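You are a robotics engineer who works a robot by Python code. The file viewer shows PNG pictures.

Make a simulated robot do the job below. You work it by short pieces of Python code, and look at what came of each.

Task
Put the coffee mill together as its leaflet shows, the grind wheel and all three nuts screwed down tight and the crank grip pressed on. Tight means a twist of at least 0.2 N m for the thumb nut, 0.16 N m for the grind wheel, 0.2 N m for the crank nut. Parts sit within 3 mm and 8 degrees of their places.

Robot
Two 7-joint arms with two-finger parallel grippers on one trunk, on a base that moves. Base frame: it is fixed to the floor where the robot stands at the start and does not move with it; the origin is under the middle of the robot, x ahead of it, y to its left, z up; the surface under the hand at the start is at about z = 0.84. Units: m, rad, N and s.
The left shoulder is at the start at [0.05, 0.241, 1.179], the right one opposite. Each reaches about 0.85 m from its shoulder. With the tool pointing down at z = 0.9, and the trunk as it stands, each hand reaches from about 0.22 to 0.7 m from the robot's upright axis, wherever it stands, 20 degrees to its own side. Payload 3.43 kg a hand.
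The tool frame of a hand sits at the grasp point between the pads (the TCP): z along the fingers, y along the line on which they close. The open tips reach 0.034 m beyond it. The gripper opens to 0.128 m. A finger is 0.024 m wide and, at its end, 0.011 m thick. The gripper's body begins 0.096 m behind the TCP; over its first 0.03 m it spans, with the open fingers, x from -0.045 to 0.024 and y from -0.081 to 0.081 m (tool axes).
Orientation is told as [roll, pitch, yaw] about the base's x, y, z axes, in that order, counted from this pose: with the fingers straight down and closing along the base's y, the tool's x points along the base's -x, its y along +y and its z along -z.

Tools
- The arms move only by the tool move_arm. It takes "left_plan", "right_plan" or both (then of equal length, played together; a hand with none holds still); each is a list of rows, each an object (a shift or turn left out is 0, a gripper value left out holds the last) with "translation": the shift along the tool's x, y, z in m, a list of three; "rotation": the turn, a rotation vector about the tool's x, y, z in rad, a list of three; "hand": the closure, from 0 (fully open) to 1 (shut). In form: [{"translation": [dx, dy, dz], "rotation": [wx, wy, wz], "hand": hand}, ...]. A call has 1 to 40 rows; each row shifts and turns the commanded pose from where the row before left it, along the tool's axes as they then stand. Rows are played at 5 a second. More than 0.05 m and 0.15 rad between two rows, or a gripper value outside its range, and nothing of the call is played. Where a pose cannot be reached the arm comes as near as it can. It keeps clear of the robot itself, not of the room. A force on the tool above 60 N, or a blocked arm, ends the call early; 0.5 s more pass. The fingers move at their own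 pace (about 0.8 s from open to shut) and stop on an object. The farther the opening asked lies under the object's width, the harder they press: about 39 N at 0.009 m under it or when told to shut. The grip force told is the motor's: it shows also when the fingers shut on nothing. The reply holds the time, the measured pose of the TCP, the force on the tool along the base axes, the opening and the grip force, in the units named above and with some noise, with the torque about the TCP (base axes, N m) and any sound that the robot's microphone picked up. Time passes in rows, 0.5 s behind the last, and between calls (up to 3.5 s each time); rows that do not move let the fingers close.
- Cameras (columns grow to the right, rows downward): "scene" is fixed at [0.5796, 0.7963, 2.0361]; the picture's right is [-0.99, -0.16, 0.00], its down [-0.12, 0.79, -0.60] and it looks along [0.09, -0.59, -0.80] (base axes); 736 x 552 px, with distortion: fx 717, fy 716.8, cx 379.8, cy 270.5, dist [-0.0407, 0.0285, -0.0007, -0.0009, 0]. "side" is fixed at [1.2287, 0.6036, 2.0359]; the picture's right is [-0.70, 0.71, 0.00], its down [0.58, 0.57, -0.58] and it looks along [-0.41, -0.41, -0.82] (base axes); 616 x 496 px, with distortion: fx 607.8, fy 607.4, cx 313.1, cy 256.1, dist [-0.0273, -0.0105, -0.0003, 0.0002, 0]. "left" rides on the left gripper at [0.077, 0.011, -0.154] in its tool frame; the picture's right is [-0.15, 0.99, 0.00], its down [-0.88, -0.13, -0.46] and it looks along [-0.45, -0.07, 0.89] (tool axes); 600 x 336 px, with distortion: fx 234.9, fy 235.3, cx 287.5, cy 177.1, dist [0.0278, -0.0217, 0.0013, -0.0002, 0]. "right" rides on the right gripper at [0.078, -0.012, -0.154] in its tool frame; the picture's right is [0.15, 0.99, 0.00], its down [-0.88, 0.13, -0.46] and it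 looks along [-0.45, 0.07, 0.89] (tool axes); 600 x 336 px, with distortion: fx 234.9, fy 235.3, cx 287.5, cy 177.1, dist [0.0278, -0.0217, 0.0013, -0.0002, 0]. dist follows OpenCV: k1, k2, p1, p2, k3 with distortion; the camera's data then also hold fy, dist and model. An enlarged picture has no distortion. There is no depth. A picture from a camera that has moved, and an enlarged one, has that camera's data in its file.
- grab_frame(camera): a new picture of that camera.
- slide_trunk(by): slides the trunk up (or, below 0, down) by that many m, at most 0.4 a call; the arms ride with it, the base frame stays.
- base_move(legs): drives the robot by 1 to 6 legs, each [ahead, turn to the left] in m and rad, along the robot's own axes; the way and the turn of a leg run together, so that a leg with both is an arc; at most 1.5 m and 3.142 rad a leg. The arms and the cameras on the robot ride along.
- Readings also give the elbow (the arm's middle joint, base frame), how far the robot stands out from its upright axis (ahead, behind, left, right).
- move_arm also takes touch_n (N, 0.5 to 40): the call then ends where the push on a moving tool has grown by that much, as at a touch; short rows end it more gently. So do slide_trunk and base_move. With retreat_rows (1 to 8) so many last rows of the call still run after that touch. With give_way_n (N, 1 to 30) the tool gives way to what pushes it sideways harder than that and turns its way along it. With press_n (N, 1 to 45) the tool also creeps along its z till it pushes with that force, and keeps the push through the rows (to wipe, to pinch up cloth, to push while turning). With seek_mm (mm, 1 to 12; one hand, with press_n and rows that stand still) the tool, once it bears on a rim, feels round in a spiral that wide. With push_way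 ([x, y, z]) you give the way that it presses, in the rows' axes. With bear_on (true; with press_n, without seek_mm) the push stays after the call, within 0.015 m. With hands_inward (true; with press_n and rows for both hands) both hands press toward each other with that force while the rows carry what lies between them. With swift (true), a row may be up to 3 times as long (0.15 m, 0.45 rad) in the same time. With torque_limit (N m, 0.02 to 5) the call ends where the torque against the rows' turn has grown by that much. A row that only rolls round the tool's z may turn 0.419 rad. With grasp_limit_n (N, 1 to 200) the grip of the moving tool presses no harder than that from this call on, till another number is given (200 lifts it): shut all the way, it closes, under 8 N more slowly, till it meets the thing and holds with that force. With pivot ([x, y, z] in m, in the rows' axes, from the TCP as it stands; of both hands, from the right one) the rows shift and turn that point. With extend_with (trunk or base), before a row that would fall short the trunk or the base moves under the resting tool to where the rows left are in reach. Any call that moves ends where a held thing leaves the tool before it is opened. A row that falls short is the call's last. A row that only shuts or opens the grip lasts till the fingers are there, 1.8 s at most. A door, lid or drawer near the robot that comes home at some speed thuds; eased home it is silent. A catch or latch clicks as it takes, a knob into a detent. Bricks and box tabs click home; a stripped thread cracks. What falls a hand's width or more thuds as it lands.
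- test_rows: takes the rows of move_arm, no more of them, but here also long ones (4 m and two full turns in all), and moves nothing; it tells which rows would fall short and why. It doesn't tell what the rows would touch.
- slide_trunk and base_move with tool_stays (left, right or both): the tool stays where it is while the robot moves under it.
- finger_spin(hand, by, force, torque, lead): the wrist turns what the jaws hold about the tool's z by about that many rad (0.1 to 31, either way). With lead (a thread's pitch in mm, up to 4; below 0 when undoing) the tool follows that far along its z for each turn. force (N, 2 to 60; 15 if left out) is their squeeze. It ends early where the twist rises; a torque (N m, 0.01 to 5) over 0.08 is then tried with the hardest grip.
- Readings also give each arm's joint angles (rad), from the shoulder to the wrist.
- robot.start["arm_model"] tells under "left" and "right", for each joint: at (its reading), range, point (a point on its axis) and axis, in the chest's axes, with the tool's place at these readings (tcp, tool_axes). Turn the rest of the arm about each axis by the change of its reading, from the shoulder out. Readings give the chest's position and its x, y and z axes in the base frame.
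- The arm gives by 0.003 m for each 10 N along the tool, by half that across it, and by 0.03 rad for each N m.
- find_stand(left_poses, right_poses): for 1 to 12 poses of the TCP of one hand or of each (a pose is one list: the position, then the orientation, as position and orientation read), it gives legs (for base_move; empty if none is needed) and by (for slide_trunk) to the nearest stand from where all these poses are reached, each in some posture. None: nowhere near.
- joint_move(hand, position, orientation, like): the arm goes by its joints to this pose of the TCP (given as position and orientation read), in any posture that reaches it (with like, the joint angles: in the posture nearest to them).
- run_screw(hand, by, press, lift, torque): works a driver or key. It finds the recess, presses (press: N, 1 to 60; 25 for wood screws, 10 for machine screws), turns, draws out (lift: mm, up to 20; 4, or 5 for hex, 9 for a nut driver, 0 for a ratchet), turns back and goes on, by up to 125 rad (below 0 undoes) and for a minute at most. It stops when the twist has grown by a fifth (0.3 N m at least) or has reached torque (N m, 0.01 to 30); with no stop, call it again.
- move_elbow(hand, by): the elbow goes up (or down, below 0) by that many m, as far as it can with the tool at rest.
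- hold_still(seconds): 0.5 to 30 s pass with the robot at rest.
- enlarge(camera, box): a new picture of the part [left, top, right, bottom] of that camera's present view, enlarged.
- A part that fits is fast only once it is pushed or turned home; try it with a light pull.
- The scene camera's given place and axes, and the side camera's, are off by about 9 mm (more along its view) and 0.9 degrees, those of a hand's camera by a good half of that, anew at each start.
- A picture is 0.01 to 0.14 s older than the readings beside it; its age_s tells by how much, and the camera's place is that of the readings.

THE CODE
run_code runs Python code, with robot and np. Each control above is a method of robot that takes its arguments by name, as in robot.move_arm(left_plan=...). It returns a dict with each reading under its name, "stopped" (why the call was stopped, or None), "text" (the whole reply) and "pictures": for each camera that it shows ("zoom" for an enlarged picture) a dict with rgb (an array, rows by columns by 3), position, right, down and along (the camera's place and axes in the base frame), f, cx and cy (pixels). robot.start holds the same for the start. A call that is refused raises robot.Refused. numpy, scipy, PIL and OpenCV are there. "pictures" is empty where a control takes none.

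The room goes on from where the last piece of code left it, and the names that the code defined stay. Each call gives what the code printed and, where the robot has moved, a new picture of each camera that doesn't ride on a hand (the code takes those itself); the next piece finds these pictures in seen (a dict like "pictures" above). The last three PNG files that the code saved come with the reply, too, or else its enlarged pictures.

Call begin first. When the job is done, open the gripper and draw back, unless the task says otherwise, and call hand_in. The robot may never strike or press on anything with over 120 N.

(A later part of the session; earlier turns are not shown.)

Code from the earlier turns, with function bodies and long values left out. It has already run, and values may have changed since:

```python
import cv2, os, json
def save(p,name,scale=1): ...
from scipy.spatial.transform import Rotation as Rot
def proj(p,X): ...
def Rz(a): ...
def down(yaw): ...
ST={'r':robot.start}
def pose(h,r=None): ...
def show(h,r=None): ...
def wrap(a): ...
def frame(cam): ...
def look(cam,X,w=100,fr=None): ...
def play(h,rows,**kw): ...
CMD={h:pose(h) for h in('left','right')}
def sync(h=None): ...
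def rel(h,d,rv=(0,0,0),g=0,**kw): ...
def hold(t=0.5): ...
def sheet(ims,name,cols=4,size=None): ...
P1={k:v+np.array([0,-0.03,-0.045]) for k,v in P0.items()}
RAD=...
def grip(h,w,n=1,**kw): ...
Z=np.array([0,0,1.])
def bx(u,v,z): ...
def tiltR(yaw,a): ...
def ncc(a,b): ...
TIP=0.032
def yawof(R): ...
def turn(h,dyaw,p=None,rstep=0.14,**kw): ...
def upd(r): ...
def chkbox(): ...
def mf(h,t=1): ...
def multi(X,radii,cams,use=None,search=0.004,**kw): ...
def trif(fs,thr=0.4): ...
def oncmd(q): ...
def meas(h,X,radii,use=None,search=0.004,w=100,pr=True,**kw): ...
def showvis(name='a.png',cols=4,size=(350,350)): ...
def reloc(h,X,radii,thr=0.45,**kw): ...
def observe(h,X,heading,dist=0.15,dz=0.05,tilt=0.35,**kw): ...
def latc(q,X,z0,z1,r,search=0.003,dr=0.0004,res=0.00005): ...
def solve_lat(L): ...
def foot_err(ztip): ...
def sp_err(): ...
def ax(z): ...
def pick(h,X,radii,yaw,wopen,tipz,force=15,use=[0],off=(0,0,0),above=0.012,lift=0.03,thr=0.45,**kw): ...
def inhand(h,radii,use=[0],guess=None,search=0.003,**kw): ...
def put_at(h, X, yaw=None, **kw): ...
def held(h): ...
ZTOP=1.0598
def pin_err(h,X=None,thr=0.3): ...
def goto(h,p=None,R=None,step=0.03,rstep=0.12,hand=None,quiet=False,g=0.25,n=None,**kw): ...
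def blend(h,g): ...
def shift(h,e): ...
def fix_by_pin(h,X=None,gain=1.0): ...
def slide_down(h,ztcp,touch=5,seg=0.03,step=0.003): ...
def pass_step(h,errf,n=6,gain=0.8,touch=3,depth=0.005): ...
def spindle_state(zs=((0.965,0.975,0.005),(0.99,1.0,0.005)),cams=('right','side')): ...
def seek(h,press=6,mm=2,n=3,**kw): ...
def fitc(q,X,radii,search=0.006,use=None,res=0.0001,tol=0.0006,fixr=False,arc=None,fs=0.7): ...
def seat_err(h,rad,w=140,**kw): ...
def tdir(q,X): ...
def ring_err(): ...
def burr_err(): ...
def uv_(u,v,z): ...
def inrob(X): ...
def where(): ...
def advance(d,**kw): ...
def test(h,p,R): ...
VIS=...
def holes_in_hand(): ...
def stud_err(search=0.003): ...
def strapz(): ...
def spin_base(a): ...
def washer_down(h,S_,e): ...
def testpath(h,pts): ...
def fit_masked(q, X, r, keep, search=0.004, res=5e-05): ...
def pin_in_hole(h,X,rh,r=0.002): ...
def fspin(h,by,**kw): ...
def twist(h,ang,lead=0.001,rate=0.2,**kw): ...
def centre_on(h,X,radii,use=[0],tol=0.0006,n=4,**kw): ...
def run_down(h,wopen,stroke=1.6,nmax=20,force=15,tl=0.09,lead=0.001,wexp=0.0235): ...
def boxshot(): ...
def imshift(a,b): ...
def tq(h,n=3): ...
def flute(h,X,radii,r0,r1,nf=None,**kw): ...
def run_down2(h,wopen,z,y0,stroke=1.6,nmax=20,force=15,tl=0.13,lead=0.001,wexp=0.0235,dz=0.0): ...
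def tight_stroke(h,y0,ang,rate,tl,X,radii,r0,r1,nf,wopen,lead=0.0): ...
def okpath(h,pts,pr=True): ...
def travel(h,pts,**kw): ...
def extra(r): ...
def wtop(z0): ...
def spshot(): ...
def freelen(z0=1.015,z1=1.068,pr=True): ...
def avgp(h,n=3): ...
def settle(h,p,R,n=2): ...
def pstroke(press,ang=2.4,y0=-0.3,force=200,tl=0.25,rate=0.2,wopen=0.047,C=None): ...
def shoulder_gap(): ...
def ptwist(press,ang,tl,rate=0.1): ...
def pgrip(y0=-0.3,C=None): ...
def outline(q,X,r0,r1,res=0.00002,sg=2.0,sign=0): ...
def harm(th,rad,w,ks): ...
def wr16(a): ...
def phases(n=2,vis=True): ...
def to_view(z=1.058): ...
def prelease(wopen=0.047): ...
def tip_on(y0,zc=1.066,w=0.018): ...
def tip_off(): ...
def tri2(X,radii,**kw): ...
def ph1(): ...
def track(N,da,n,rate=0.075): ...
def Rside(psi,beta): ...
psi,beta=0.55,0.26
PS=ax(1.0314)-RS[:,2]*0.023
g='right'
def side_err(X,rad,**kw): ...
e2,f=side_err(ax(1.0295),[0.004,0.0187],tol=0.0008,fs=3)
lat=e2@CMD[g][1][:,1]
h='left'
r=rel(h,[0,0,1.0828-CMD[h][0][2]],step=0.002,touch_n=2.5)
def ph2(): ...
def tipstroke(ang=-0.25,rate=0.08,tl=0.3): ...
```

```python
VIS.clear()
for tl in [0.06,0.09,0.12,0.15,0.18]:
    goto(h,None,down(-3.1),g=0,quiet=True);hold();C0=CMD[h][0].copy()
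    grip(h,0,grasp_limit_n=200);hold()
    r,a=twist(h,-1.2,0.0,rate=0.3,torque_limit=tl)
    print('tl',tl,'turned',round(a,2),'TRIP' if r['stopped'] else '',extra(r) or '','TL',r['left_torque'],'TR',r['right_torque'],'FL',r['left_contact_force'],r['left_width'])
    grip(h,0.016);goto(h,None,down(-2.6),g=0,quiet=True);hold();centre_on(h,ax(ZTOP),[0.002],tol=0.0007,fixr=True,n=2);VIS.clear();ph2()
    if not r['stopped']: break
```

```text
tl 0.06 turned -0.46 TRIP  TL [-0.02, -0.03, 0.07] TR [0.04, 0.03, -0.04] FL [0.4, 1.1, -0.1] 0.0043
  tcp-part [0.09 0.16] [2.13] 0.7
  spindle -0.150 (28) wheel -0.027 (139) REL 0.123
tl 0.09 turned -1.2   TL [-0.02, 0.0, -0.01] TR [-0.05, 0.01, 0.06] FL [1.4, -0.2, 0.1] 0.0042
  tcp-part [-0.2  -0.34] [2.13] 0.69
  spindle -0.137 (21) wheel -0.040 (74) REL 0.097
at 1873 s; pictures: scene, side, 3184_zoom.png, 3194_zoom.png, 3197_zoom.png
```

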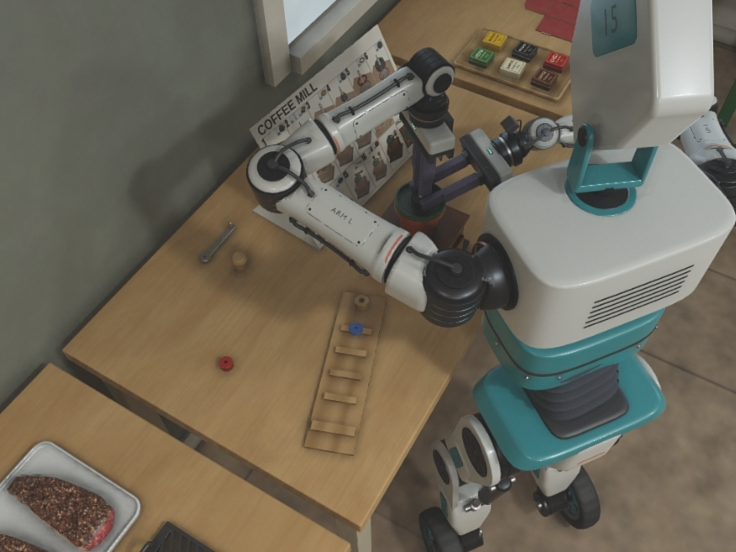

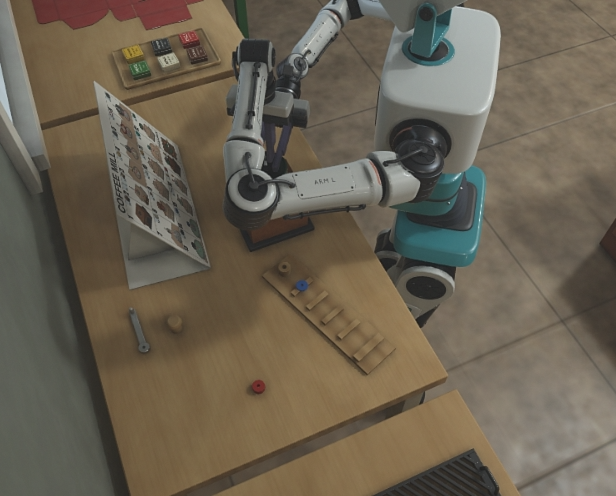

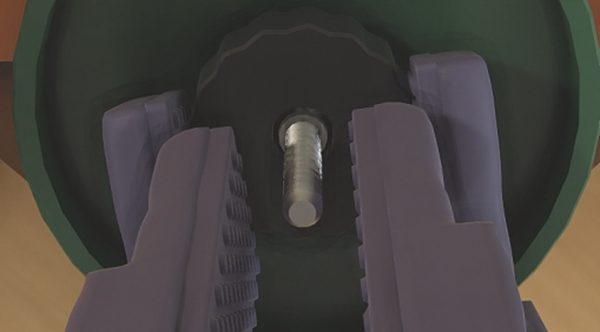

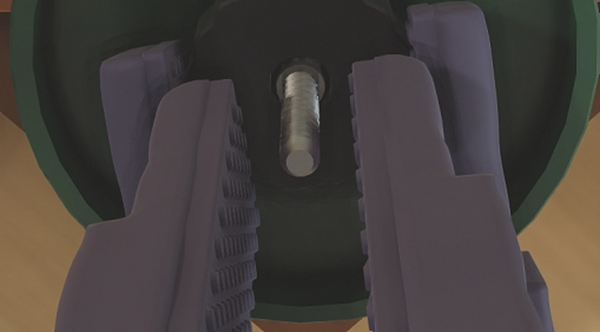

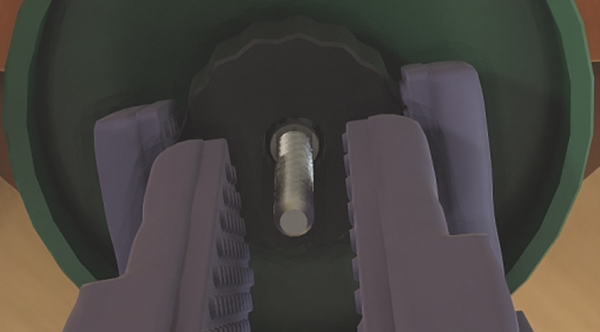

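```python
VIS.clear()
def ph3(vis=True):
    hold();keep=CMD[g];CMD[g]=pose(g);q=oncmd(look(g,ax(1.0295),100));CMD[g]=keep
    fs=fitc(q,ax(1.0295),[0.004,0.0052],use=[0],search=0.004,tol=0.0003)
    d=(fs['X']-q['position']);a0=np.arctan2(d[1],d[0])
    th,rad,g_,im2=outline(q,fs['X'],0.0035,0.0045,sg=3,sign=-1)
    w=((np.abs(wrap(th-a0))>1.1)&(g_>0.3*np.median(g_))).astype(float);sh=harm(th,rad,w,[16])[0]
    th,rad,g_,im3=outline(q,fs['X'],0.00475,0.0058,sg=5,sign=1);w=((np.abs(wrap(th-a0))>0.8)&(g_>0.3*np.median(g_))).astype(float);ho=harm(th,rad,w,[16])[0]
    if vis: VIS.append(np.clip(cv2.resize(im3,(400,400))*2.2,0,255).astype(np.uint8)[...,None].repeat(3,2))
    print('  R: spindle %.3f (%d) wheel %.3f (%d) REL %.3f'%(sh[2],sh[1]*1e6,ho[2],ho[1]*1e6,wr16(ho[2]-sh[2])));return sh[2],ho[2]
ph3();ph3()
f=centre_on(h,ax(ZTOP),[0.002],tol=0.0006,fixr=True,n=2);CT=CMD[h][0].copy()
rel(h,[0,0,0.016],quiet=True);grip(h,0.0);hold();print(ST['r']['left_width'])
yv=CMD[h][1][:,1]
rel(h,yv*0.005,quiet=True);hold()
r=rel(h,[0,0,-0.012],step=0.001,touch_n=3);hold()
VIS.append(np.asarray(look('right',ax(1.055),100)['rgb']).astype(np.uint8));VIS.append(np.asarray(look('scene',ax(1.055),40)['rgb']).astype(np.uint8))
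showvis(cols=3,size=(560,400))
```

```text
R: spindle -0.162 (25) wheel -0.039 (57) REL 0.123
  R: spindle -0.160 (25) wheel -0.055 (66) REL 0.104
  tcp-part [-0.25 -0.36] [2.14] 0.68
0.0001
left at [ 0.632  -0.1426  1.0922] err [ 0.9 -0.6  5.4] rot [ 0.    -0.002 -0.005] F [0.8, 0.6, 0.6] w 0.0001 g 27.8 STOP stopped in row 10 (left hand): the force on the tool changed by as much as
at 1880 s; pictures: scene, side, a.png
```

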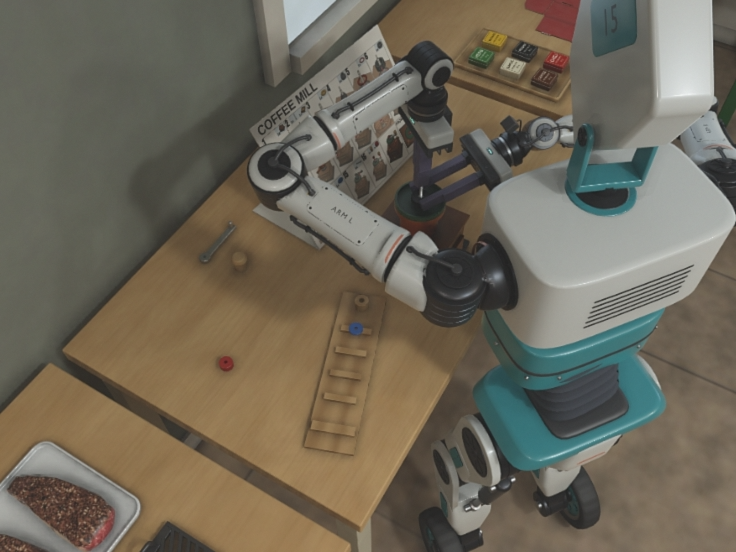

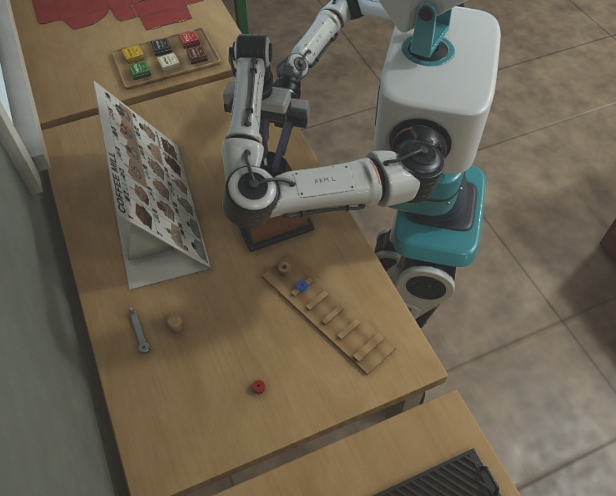

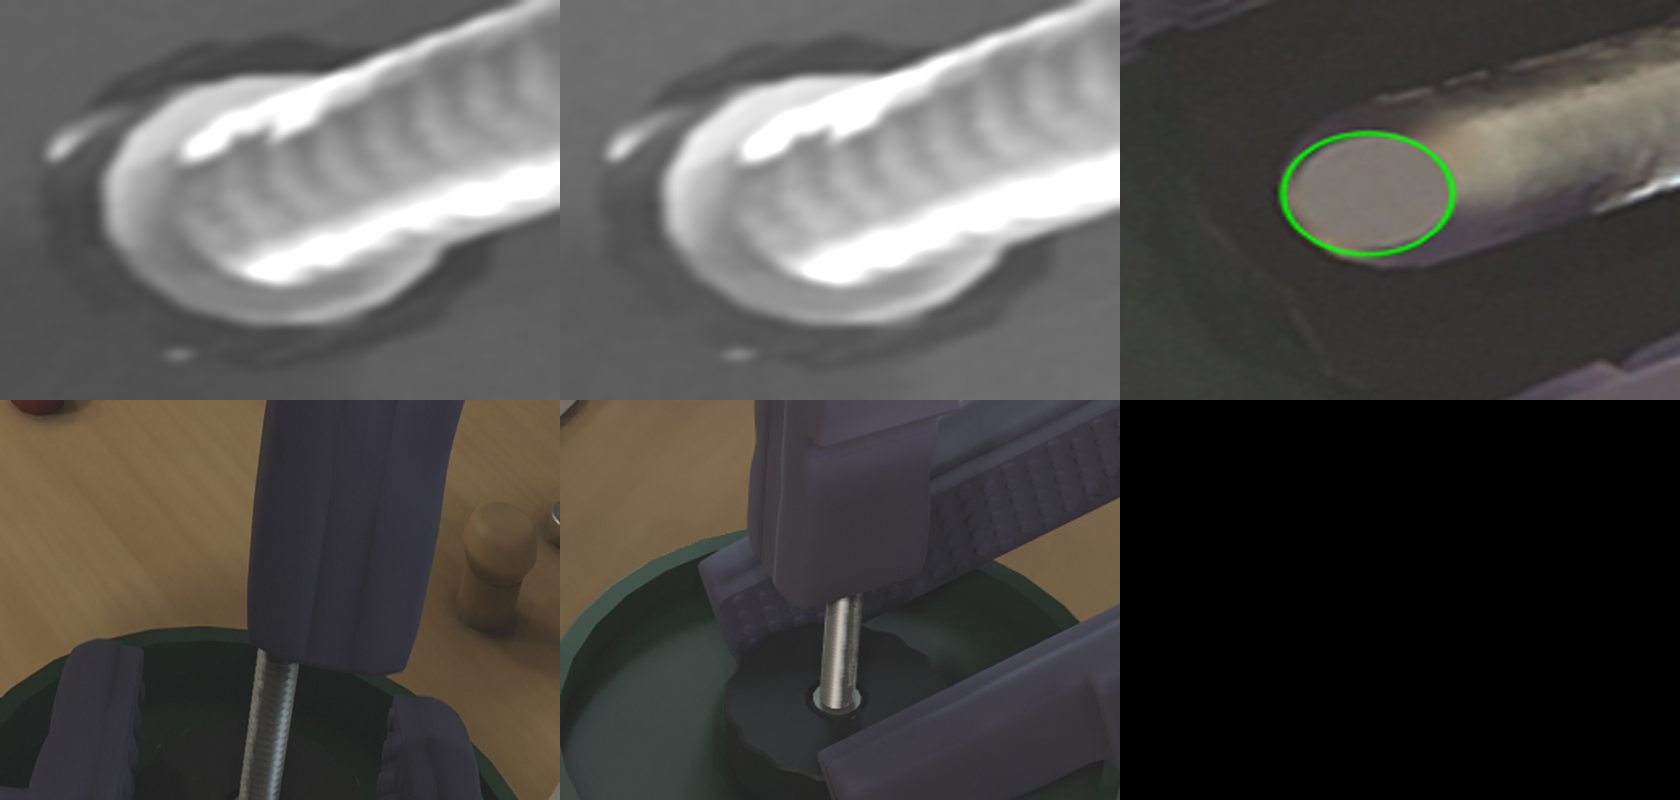

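```python
rel(h,[0,0,0.002],quiet=True);rel(h,-yv*0.0018,quiet=True);hold();r=rel(h,[0,0,-0.005],step=0.001,touch_n=3,quiet=True);hold()
grip(g,0.05);hold();hold()
VIS.clear();rec=[]
fr_r=frame(g);fr_s=frame('scene')
def sink():
    hold()
    qs=look('scene',ax(1.0295),100,fr=fr_s);qr_=look(g,ax(1.0295),100,fr=fr_r);qr2=look(g,ax(1.02),190,fr=fr_r)
    return qs,qr_,qr2
for N in [3,12,22,33,45]:
    r=play(h,[{}]*6,press_n=N,bear_on=True);rec.append((N,sink()));print(N,ST['r']['left_mean force'],ST['r']['left_torque'],ST['r']['left_position'],ST['r']['right_mean force'],r['stopped'] or '',extra(r) or '')
    if r['stopped']: break
def gray(q): return np.log(cv2.GaussianBlur(np.asarray(q['rgb']).astype(np.float32).mean(2),(0,0),1.0)+10)
def reg(qa,qb,X,hw):
    u,v=[int(round(c)) for c in proj(qa,X)];A=gray(qa);B=gray(qb);m=np.zeros(A.shape,np.uint8);m[max(v-hw,0):v+hw,max(u-hw,0):u+hw]=1
    T=A[max(v-hw,0):v+hw,max(u-hw,0):u+hw];W=np.array([[1,0,max(u-hw,0)],[0,1,max(v-hw,0)]],np.float32)
    cc,W2=cv2.findTransformECC(T,B,W.copy(),cv2.MOTION_TRANSLATION,(3,100,1e-6),None,1)
    return np.array([W2[0,2]-W[0,2],W2[1,2]-W[1,2]])
def jac(q,X): return np.stack([(np.array(proj(q,X+e*1e-3))-np.array(proj(q,X))) for e in np.eye(3)],1)
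X0=ax(1.0295)
for N,(qs,qr_,qr2) in rec[1:]:
    a0,b0_,c0=rec[0][1]
    ds=reg(a0,qs,X0,24);dr=reg(b0_,qr_,X0,45)
    XLs=ax(1.0218)+np.array([0.04,0.026,0]);dl=reg(a0,qs,XLs,40)
    J=np.vstack([jac(a0,X0),jac(b0_,X0)]);sol=np.linalg.lstsq(J,np.r_[ds,dr],rcond=None)[0]
    print(N,'scene',np.round(ds,2),'right',np.round(dr,2),'lid rim px',np.round(dl,2),'move mm',np.round(sol,3),'res',np.round(J@sol-np.r_[ds,dr],2))
print(np.round(jac(a0,X0),2),np.round(jac(b0_,X0),2))
sheet([np.asarray(x['rgb']).astype(np.uint8) for x in (rec[0][1][0],rec[-1][1][0],rec[0][1][1],rec[-1][1][1])],'a.png',2,size=(700,450))
```

```text
left at [ 0.6302 -0.1406  1.0907] err [-0.  -0.1  1.5] rot [ 0.    -0.002 -0.005] F [-0.4, -0.1, 0.0] w 0.0001 g 27.4 STOP stopped in row 4 (left hand): the force on the tool changed by as much as w 
3 [0.01, -0.18, 2.15] [0.05, 0.0, 0.04] [0.6299, -0.1408, 1.0907] [-0.09, 0.42, 0.03]  
12 [0.39, -0.06, 11.15] [0.02, -0.01, 0.03] [0.6282, -0.1404, 1.0923] [-0.25, -0.15, 0.03]  
22 [1.09, 0.75, 21.95] [0.1, -0.01, 0.01] [0.6282, -0.141, 1.0923] [-0.15, 0.05, 0.01]  
33 [0.77, 1.35, 32.07] [0.17, -0.05, -0.02] [0.6283, -0.1409, 1.0923] [-0.06, -0.13, -0.19]  
45 [1.67, 1.39, 43.85] [0.18, -0.05, 0.0] [0.6278, -0.1405, 1.0922] [0.06, 0.25, -0.06]  
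12 scene [1.7  0.87] right [-0.92  1.43] lid rim px [0.02 0.06] move mm [-0.331 -0.019 -0.084] res [-0.46 -0.57 -0.34  0.19]
22 scene [ 1.81 -0.49] right [6.16 4.57] lid rim px [0.01 0.  ] move mm [-0.07  -1.    -0.308] res [-1.18 -1.47 -0.88  0.5 ]
33 scene [ 1.26 -0.78] right [10.41  5.98] lid rim px [0.04 0.05] move mm [ 0.252 -1.484 -0.523] res [-1.69 -2.09 -1.25  0.71]
45 scene [ 2.84 -0.02] right [11.24  8.26] lid rim px [0.05 0.02] move mm [ 0.029 -1.722 -0.717] res [-2.36 -2.92 -1.75  0.99]
[[-3.78 -0.42  0.18]
 [-0.41  2.78 -2.59]] [[ 3.89 -5.86  1.  ]
 [-3.34 -3.15 -5.47]]
at 1895 s; pictures: scene, side, a.png
```

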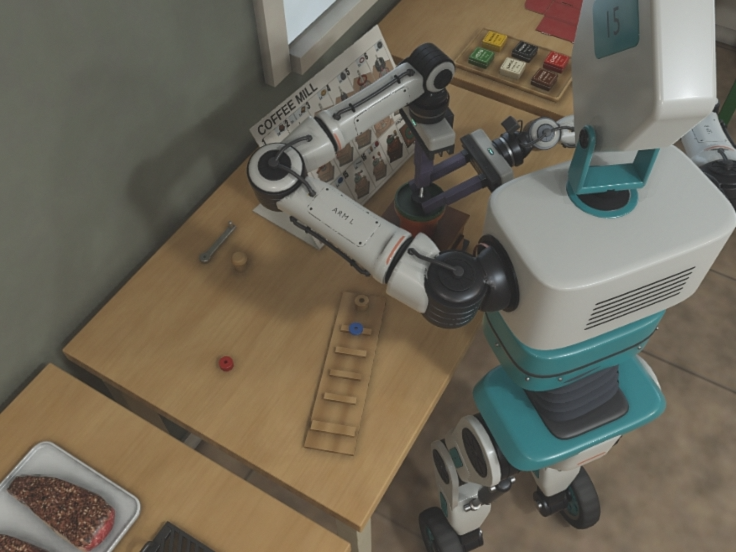

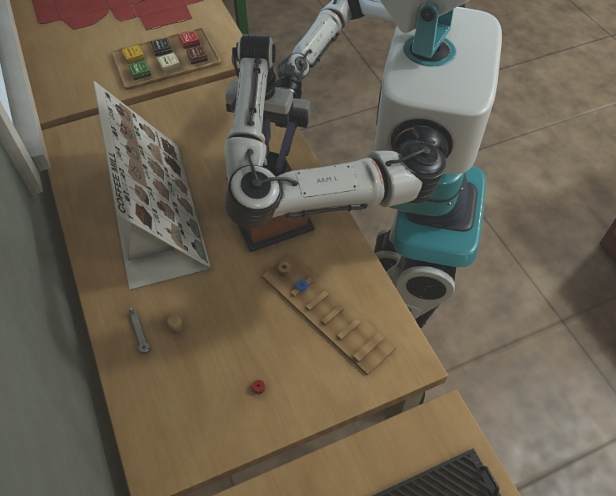

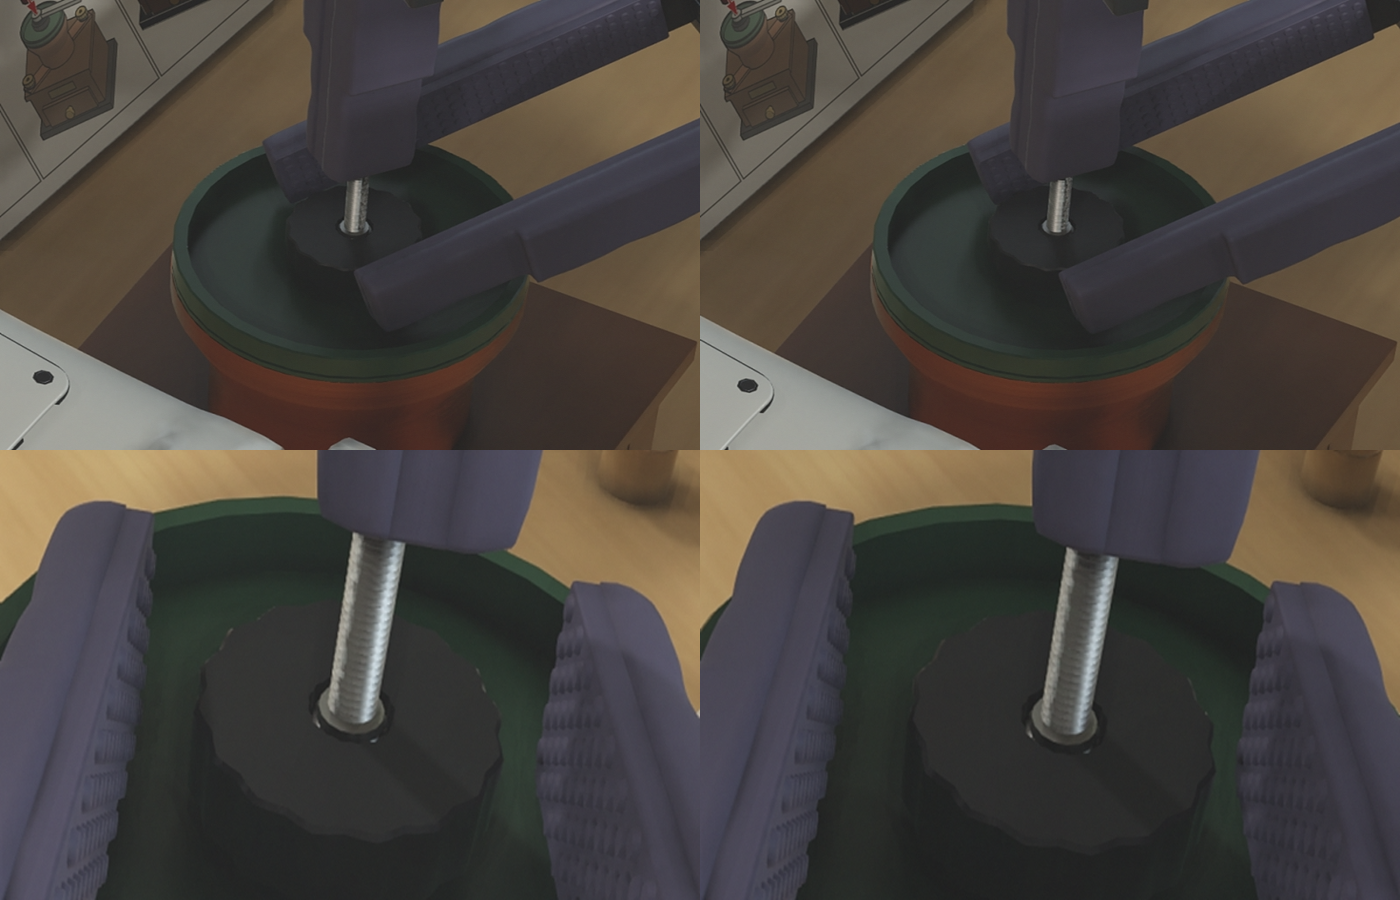

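```python
VIS.clear()
AXW=ax(1.0)
def side_pose(psi_,dz=0.0005):
    R=Rside(psi_,beta);return ax(1.0314+dz)-R[:,2]*0.023,R
def rows_about(hh,ang,n,C):
    p,R=CMD[hh];rows=[]
    for i in range(n):
        Q=Rz(ang/n);p2=C+Q@(p-C);R2=Q@R
        rows.append({'translation':(R.T@(p2-p)).tolist(),'rotation':Rot.from_matrix(R.T@R2).as_rotvec().tolist()});p,R=p2,R2
    return rows,(p,R)
def side_grip(psi_):
    CMD[g]=(avgp(g,2),pose(g)[1]);p,R=side_pose(psi_)
    goto(g,p,R,g=0,rstep=0.1,quiet=True);hold()
    for k in range(2):
        e,f=side_err(ax(1.0295),[0.004,0.0187],tol=0.0008,fs=3);VIS.pop()
        if f['good']<0.45 or np.linalg.norm(e)<0.0008: break
        shift(g,-e);goto(g,p,R,g=0,quiet=True);hold()
    grip(g,0,grasp_limit_n=200);r=hold();print('  grip',r['right_width'],r['right_mean force'],'L',r['left_mean force'])
def side_turn(ang,N=0,n=4,tl=0.5):
    C=CMD[g][0]+CMD[g][1][:,2]*0.023
    kw={}
    if N:
        kw=dict(press_n=N,push_way=(CMD[g][1].T@[0,0,-1.]).tolist(),bear_on=True)
        r=play(g,[{}]*4,**kw)
    rows,end=rows_about(g,-ang,n,C)
    r=play(g,rows,torque_limit=tl,**kw);CMD[g]=end
    F=np.array(r['right_contact_force']);T=np.array(r['right_torque'])+np.cross(end[0]-C,F)
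    print('  N',N,'Taxis %.2f'%T[2],'TR',r['right_torque'],'FR',r['right_contact_force'],'FL',r['left_contact_force'],'TL',r['left_torque'],r['right_position'],r['right_width'],r['stopped'] or '',extra(r) or '')
    return r
side_grip(0.85);ph3()
side_turn(0.25);ph3();side_turn(0.25);ph3()
showvis(cols=3,size=(400,400))
```

```text
right at [ 0.6188 -0.1556  1.0356] err [ 3.9 -1.3 -2.2] rot [0.001 0.001 0.003] F [-0.4, 0.4, 0.3] w 0.0496 g 0.0   
  seen-true [-3.22  2.5  -0.56] lateral -4.07 0.78
  seen-true [-0.74 -0.01 -0.64] lateral -0.55 0.77
  grip 0.0349 [1.91, -1.98, -0.03] L [0.65, 2.43, 44.24]
  R: spindle -0.137 (26) wheel -0.032 (82) REL 0.105
  N 0 Taxis 0.32 TR [-0.1, -0.08, 0.25] FR [0.8, -3.2, -0.4] FL [0.2, 2.6, 44.1] TL [0.21, 0.02, -0.17] [0.6102, -0.1505, 1.0348] 0.0349  
  R: spindle 0.152 (29) wheel 0.118 (68) REL -0.033
  N 0 Taxis 0.30 TR [0.02, -0.1, 0.22] FR [3.9, -2.3, 0.6] FL [-0.5, 2.3, 44.2] TL [0.23, 0.04, -0.19] [0.6065, -0.1449, 1.0355] 0.0349  
  R: spindle -0.015 (26) wheel -0.161 (48) REL -0.146
at 1906 s; pictures: scene, side, a.png
```

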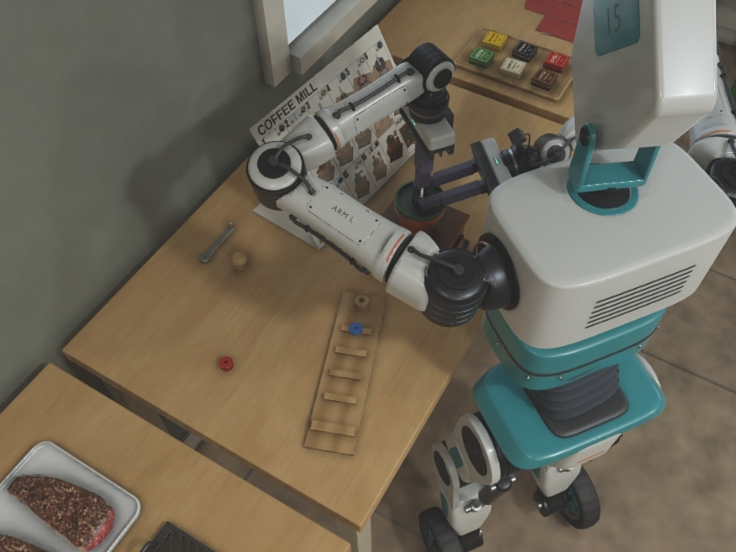

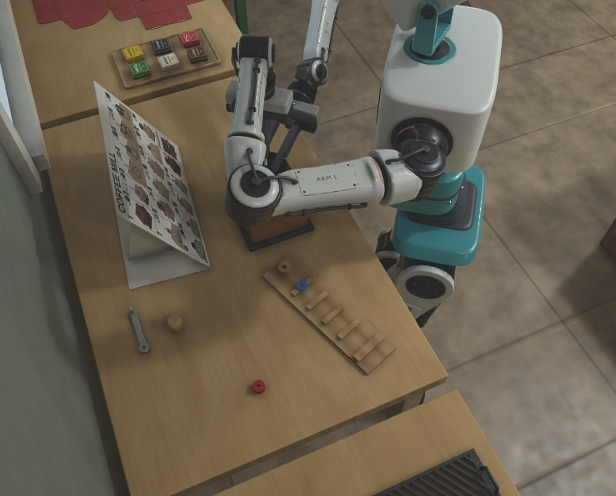

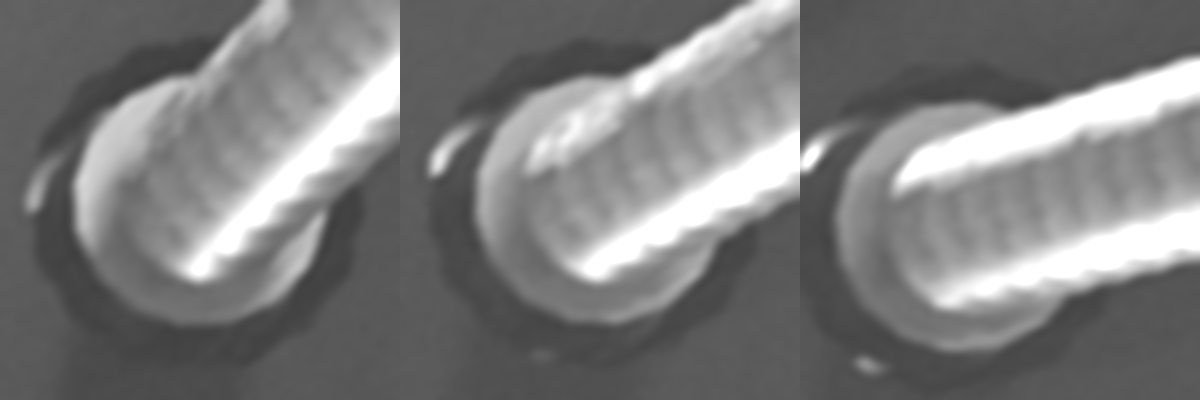

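```python
VIS.clear()
grip(g,0.05);hold()
side_grip(0.85);ph3()
side_turn(0.25,n=3);ph3();side_turn(0.25,n=3);ph3()
showvis(cols=3,size=(400,400))
```

```text
seen-true [-0.36 -0.92 -1.08] lateral 0.34 0.76
  seen-true [ 0.08 -0.25 -0.14] lateral 0.23 0.77
  grip 0.0369 [1.31, -1.57, 2.23] L [0.48, 2.53, 44.39]
  R: spindle -0.073 (28) wheel -0.142 (63) REL -0.069
  N 0 Taxis 0.12 TR [-0.11, -0.09, 0.09] FR [1.3, -0.9, 0.7] FL [0.9, 2.0, 44.4] TL [0.2, -0.04, -0.16] [0.6109, -0.1497, 1.0364] 0.0362  
  R: spindle -0.123 (19) wheel -0.189 (75) REL -0.066
  N 0 Taxis 0.35 TR [-0.12, 0.0, 0.27] FR [1.5, -3.1, -0.2] FL [0.0, 2.8, 44.3] TL [0.26, 0.09, -0.18] [0.6074, -0.1448, 1.0361] 0.034  
  R: spindle 0.186 (30) wheel 0.131 (55) REL -0.056
at 1918 s; pictures: scene, side, a.png
```

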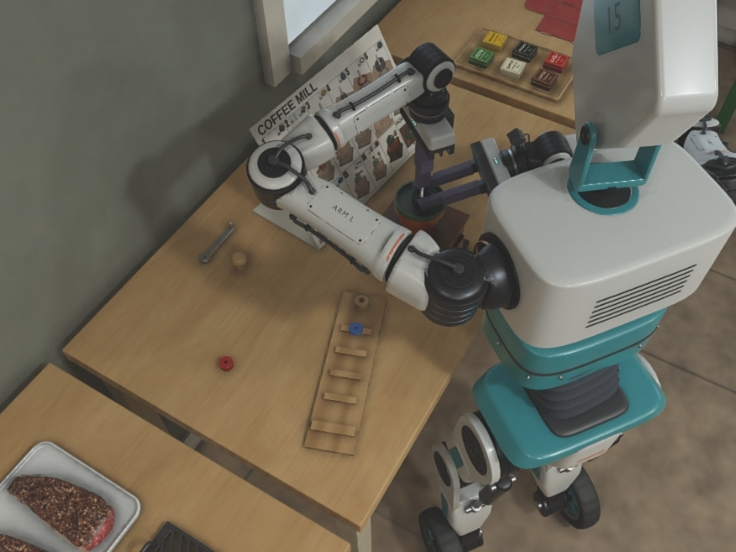

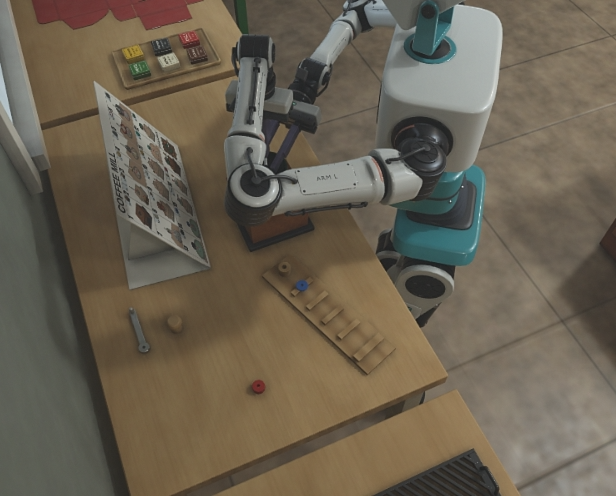

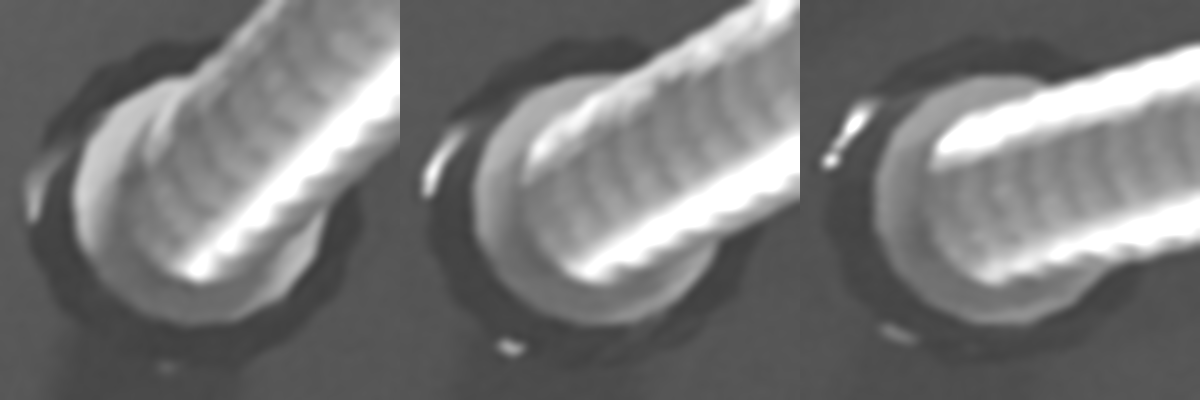

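```python
def side_away(d=0.14,up=0.016):
    CMD[g]=(avgp(g,2),pose(g)[1]);z=CMD[g][1][:,2]*[1,1,0];z/=np.linalg.norm(z)
    rel(g,[0,0,up],step=0.004,quiet=True);rel(g,-z*0.06+[0,0,0.01],step=0.012,quiet=True)
grip(g,0.052);hold()
play(h,[{'translation':[0,0,-0.005]}]*4);hold();sync(h);goto(h,ax(1.125),quiet=True)
side_away()
goto(g,[0.46,-0.27,1.08],Rside(0.55,beta))
grip(h,0.036);turn(h,1.5,g=0.25)
VIS.clear();Xt=tri2(ax(ZTOP),[0.002],search=0.005,tol=0.0003,fixr=True)
advance(-0.09);show('left');show('right')
XB=np.array(P1['blue']);print(XB)
okpath(h,[([XB[0],XB[1],1.05],down(-0.5)),([XB[0],XB[1],0.886],down(-0.032))])
q=look('scene',ax(1.02),100);save(q,'a.png')
```

```text
left at [ 0.6287 -0.1358  1.1213] err [-0.9  1.8 -3.7] rot [0. 0. 0.] F [-0.4, -0.1, 0.3] w 0.0001 g 28.2   
right at [ 0.4602 -0.2696  1.0801] err [0.2 0.4 0.1] rot [ 0.003  0.003 -0.002] F [-0.2, 0.8, -0.1] w 0.0524 g 0.1   
left at [ 0.6279 -0.1347  1.1229] err [-1.5  2.5 -1.2] rot [-0.003 -0.004  0.004] F [0.5, 0.0, 0.6] w 0.0361 g 0.1   
  scene [ 0.6297 -0.138   1.0598] [2.06] 0.83
  side [ 0.6338 -0.1356  1.0598] [2.] 0.29
  tri [ 0.6302 -0.1407  1.0551] [1.3 1.3]
None []
base u,v,head 0.191 0.286 -0.671
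left p [ 0.5831 -0.061   1.1224] o [ 0.002 -0.001 -1.106] F [-0.6, 0.3, 0.0] T [0.04, -0.01, 0.0] w 0.0361 g 0.1 stop None
right p [ 0.4144 -0.1917  1.0798] o [-0.016  1.31  -2.609] F [0.4, 0.5, 0.0] T [-0.02, -0.02, 0.02] w 0.0524 g 0.1 stop None
[0.7247 0.0728 0.8618]
13 every row is in reach
at 1935 s; pictures: scene, side, a.png
```

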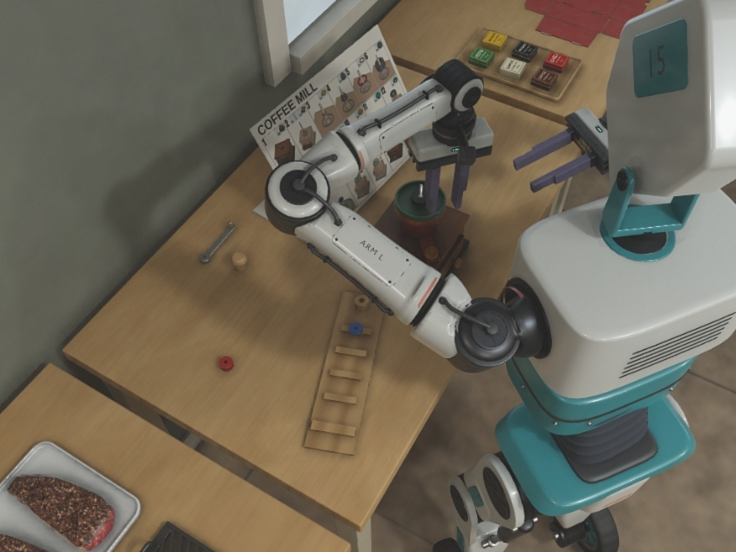

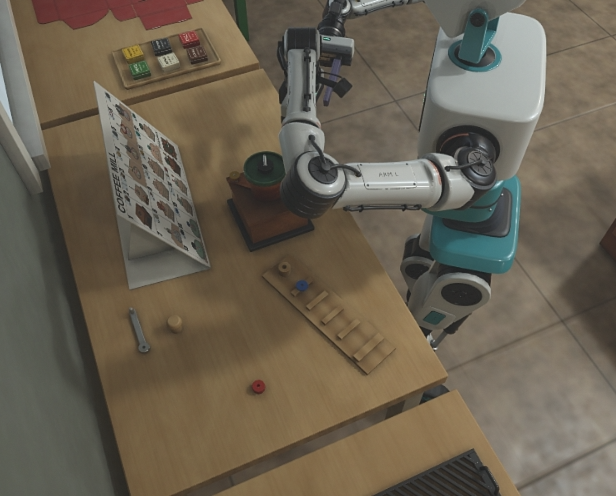

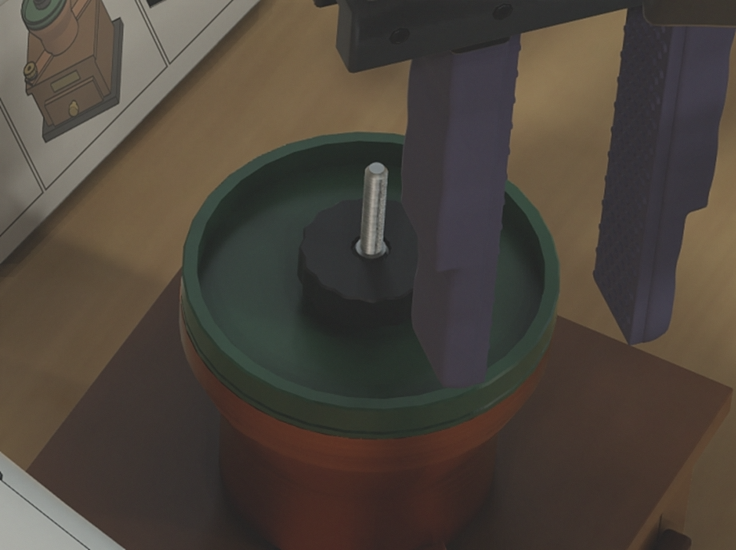

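```python
travel(h,[([XB[0]-0.02,XB[1]-0.02,1.08],down(-0.6)),([XB[0],XB[1],0.95],down(-0.032))]);hold()
VIS.clear();f=meas(h,XB,RAD['blue'],search=0.006);save(look(h,XB,200),'l.png',1.5)
assert f['good']>0.5 and np.linalg.norm(f['X']-XB)<0.004
pick(h,XB,RAD['blue'],-0.032,0.038,0.8555,force=10,use=[0,1])
showvis()
```

```text
11 every row is in reach
left at [0.7258 0.0739 0.9491] err [ 1.1  1.1 -0.9] rot [ 0.001  0.001 -0.002] F [-0.7, -0.8, -0.3] w 0.0361 g 0.1   
  meas [0.7251 0.0727 0.8618] d [ 0.33 -0.08] r [ 3.34 13.89] 0.74
left at [0.7228 0.074  0.9068] err [-1.9  1.2  1. ] rot [ 0.001  0.001 -0.002] F [0.6, -0.1, 0.2] w 0.0381 g 0.0   
  meas [0.7254 0.0729 0.8618] d [0.65 0.13] r [ 3.33 13.81] 0.75
left at [0.7241 0.0732 0.8874] err [-0.6  0.4 -0.1] rot [ 0.002  0.001 -0.001] F [-0.2, -0.3, 0.2] w 0.0381 g 0.0   
  meas [0.7252 0.0726 0.8618] d [ 0.43 -0.25] r [ 3.34 13.79] 0.68
gripped 0.0274 10.6 [-0.01, -0.2, 0.33]
left at [0.7263 0.0727 0.9171] err [ 1.6 -0.1 -0.4] rot [ 0.001  0.001 -0.001] F [-0.5, 0.4, 0.0] w 0.0274 g 10.8   
  in hand [-0.48  0.1  25.73] r [ 3.42 13.86] 0.63
at 1949 s; pictures: scene, side, l.png, a.png
```

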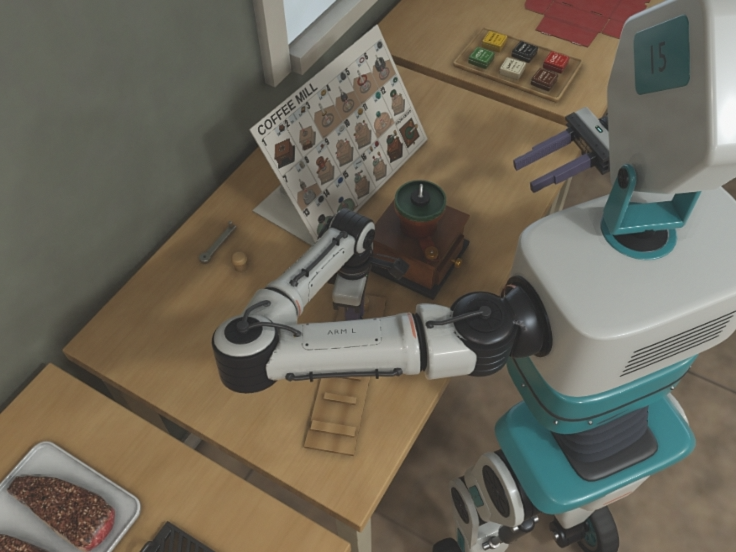

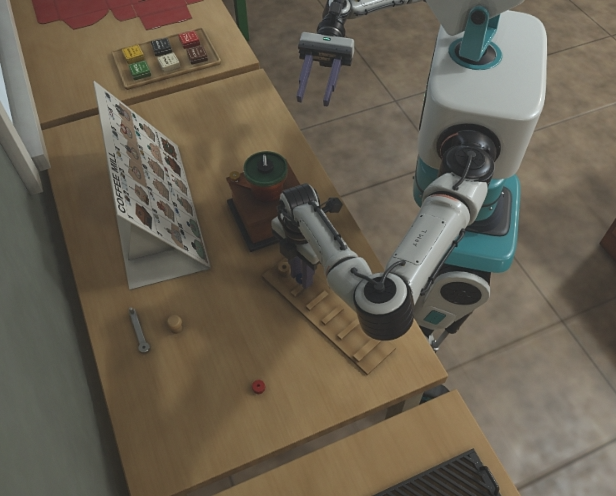

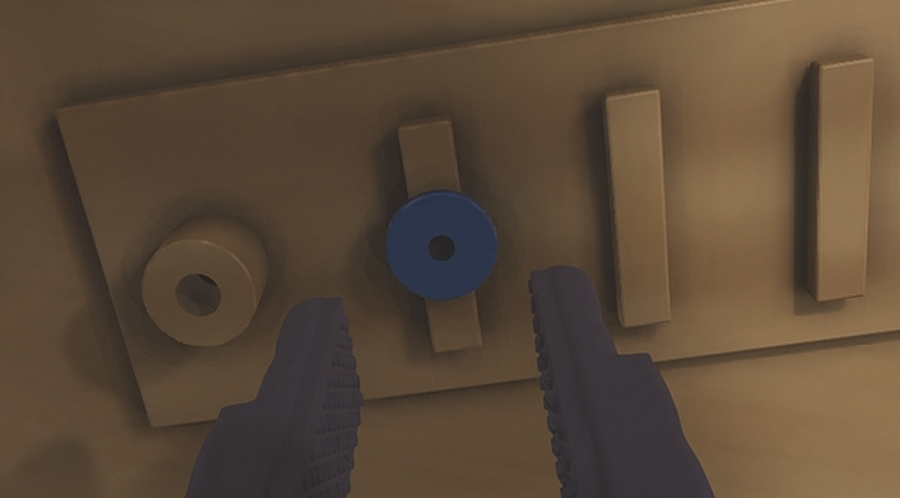

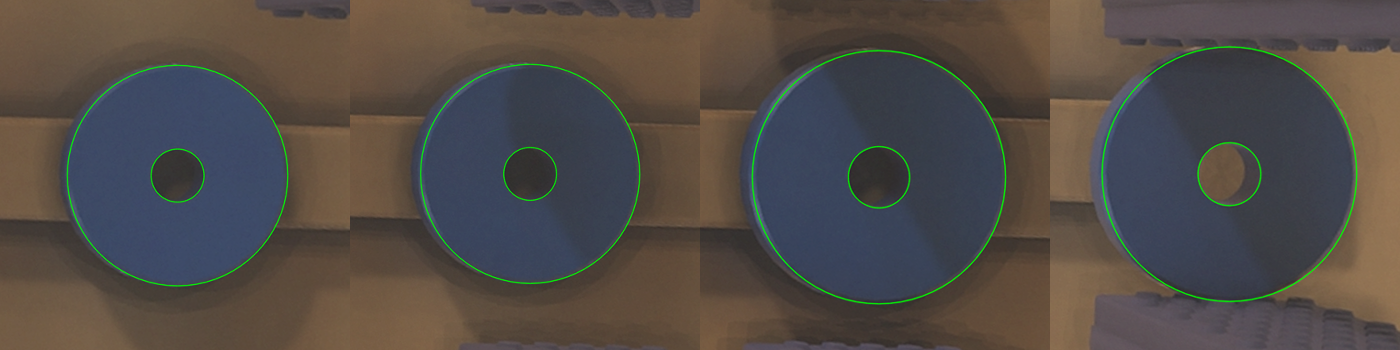

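```python
yB=-1.0
d=Rz(yB)@[0.008,0,0]
assert travel(h,[([XB[0],XB[1],1.02],down(-0.2)),([XB[0]-0.02,XB[1]-0.04,1.115],down(-0.7)),(ax(1.12)+d,down(yB))]);hold()
VIS.clear();inhand(h,RAD['blue'],use=[0])
f=meas(h,ax(ZTOP),[0.002],search=0.004,tol=0.0003,fixr=True)
assert f['good']>0.4
shift(h,ax(ZTOP)-f['X'])
put_at(h,ax(ZTOP+0.0055),g=0,step=0.004);hold()
for i in range(3):
    e,sc=pin_in_hole(h,ax(ZTOP),0.0033)
    if np.linalg.norm(e)<0.0004: break
    rel(h,-0.8*e,quiet=True);hold()
VIS.append(np.asarray(look(h,ax(ZTOP),60)['rgb']).astype(np.uint8));VIS.append(np.asarray(look('scene',ax(ZTOP),40)['rgb']).astype(np.uint8))
showvis()
```

```text
16 every row is in reach
left at [ 0.6328 -0.1438  1.1191] err [-1.1  0.5 -0.9] rot [0.    0.    0.002] F [0.3, -0.4, -0.5] w 0.0274 g 10.7   
  in hand [-0.52  0.11 25.73] r [3.36] 1.0
  meas [ 0.6299 -0.1387  1.0598] d [ 0.34 -1.14] r [1.99] 0.63
left at [ 0.6307 -0.1379  1.091 ] err [ 1.5 -0.7 -0. ] rot [0.002 0.001 0.001] F [0.0, -0.4, -1.0] w 0.0274 g 10.9   
  part-pin [0.6  0.05] score 11.2
  part-pin [ 0.12 -0.34] score 10.9
at 1959 s; pictures: scene, side, a.png
```

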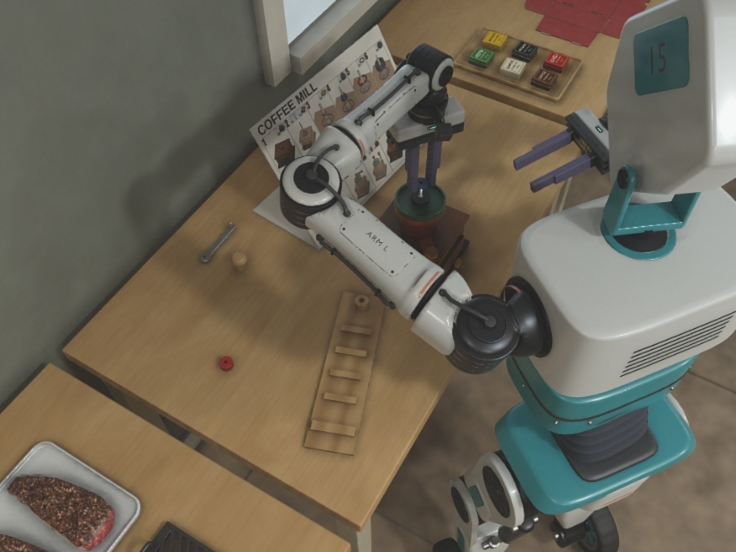

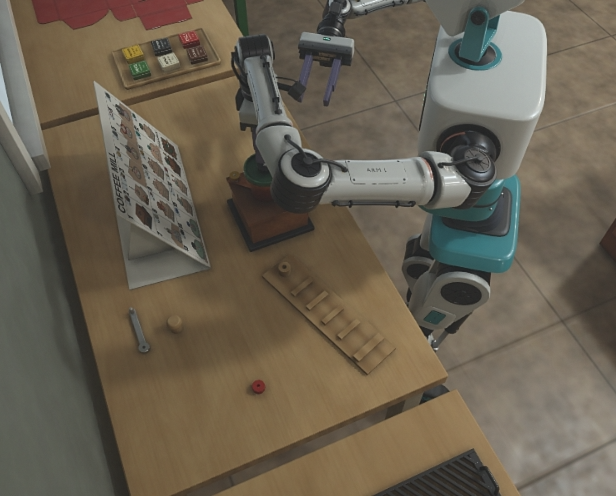

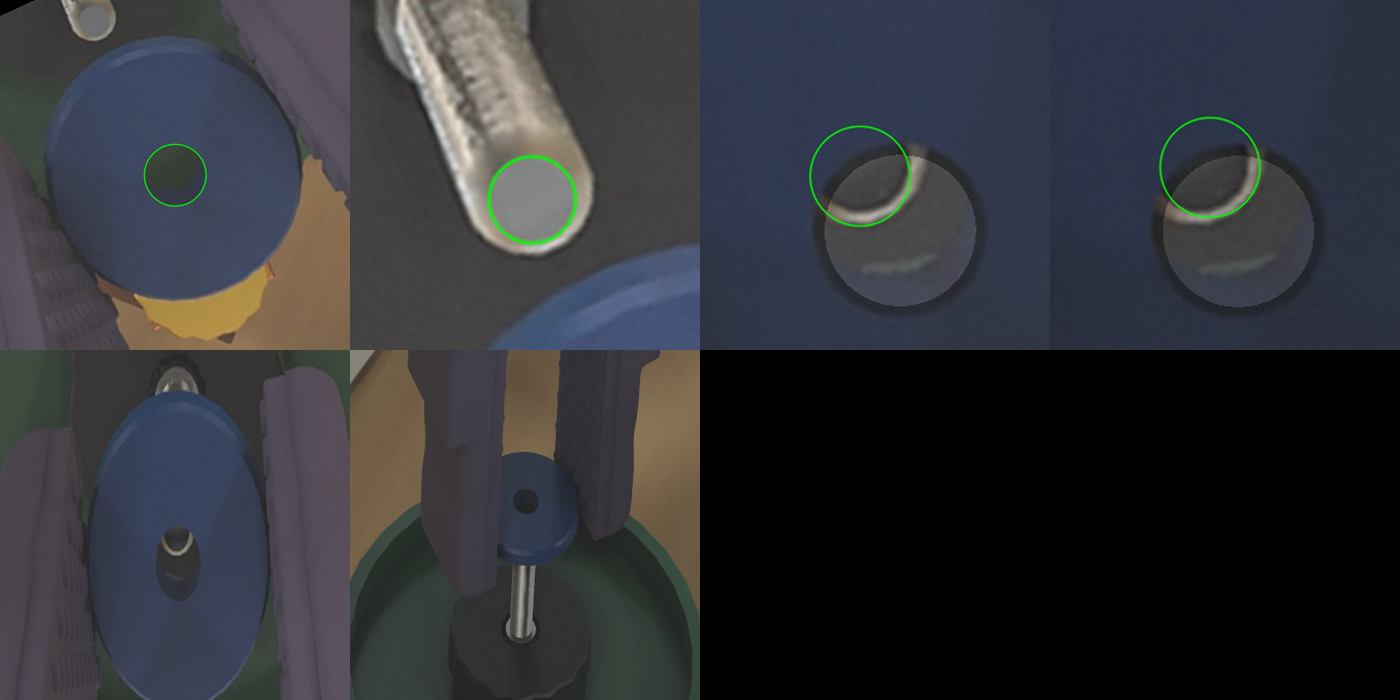

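```python
VIS.clear()
r=rel(h,-0.5*e+[0,0,-0.009],step=0.001,touch_n=2.5);hold();e,f=pin_err(h)
if not r['stopped']:
    r=goto(h,CMD[h][0]*[1,1,0]-0.6*e*(f['good']>0.4)+(1.0285+TIP)*Z,step=0.0015,touch_n=3,g=0);mf(h);print('washer top',held(h))
    e,f=pin_err(h)
VIS.append(np.asarray(look(h,ax(1.04),100)['rgb']).astype(np.uint8));VIS.append(np.asarray(look('scene',ax(1.04),40)['rgb']).astype(np.uint8))
showvis(size=(440,350))
```

```text
left at [ 0.6299 -0.1388  1.082 ] err [ 1.2 -1.7 -0. ] rot [0.    0.    0.001] F [0.1, 0.0, 0.0] w 0.0274 g 11.0   
  pin [-1.06  0.82] part-pin [ 0.52 -0.69] 0.78
left at [ 0.6304 -0.1384  1.0612] err [ 2.  -1.7  0.7] rot [-0.002  0.003  0.003] F [-1.1, 0.5, 2.4] w 0.0274 g 10.6   
left mean F [-0.28, -0.01, 2.54] T [0.02, 0.03, -0.01] []
washer top [ 0.6287 -0.1371  1.0348]
  pin [-0.96  1.63] part-pin [ 0.11 -1.08] 0.72
at 1967 s; pictures: scene, side, a.png
```

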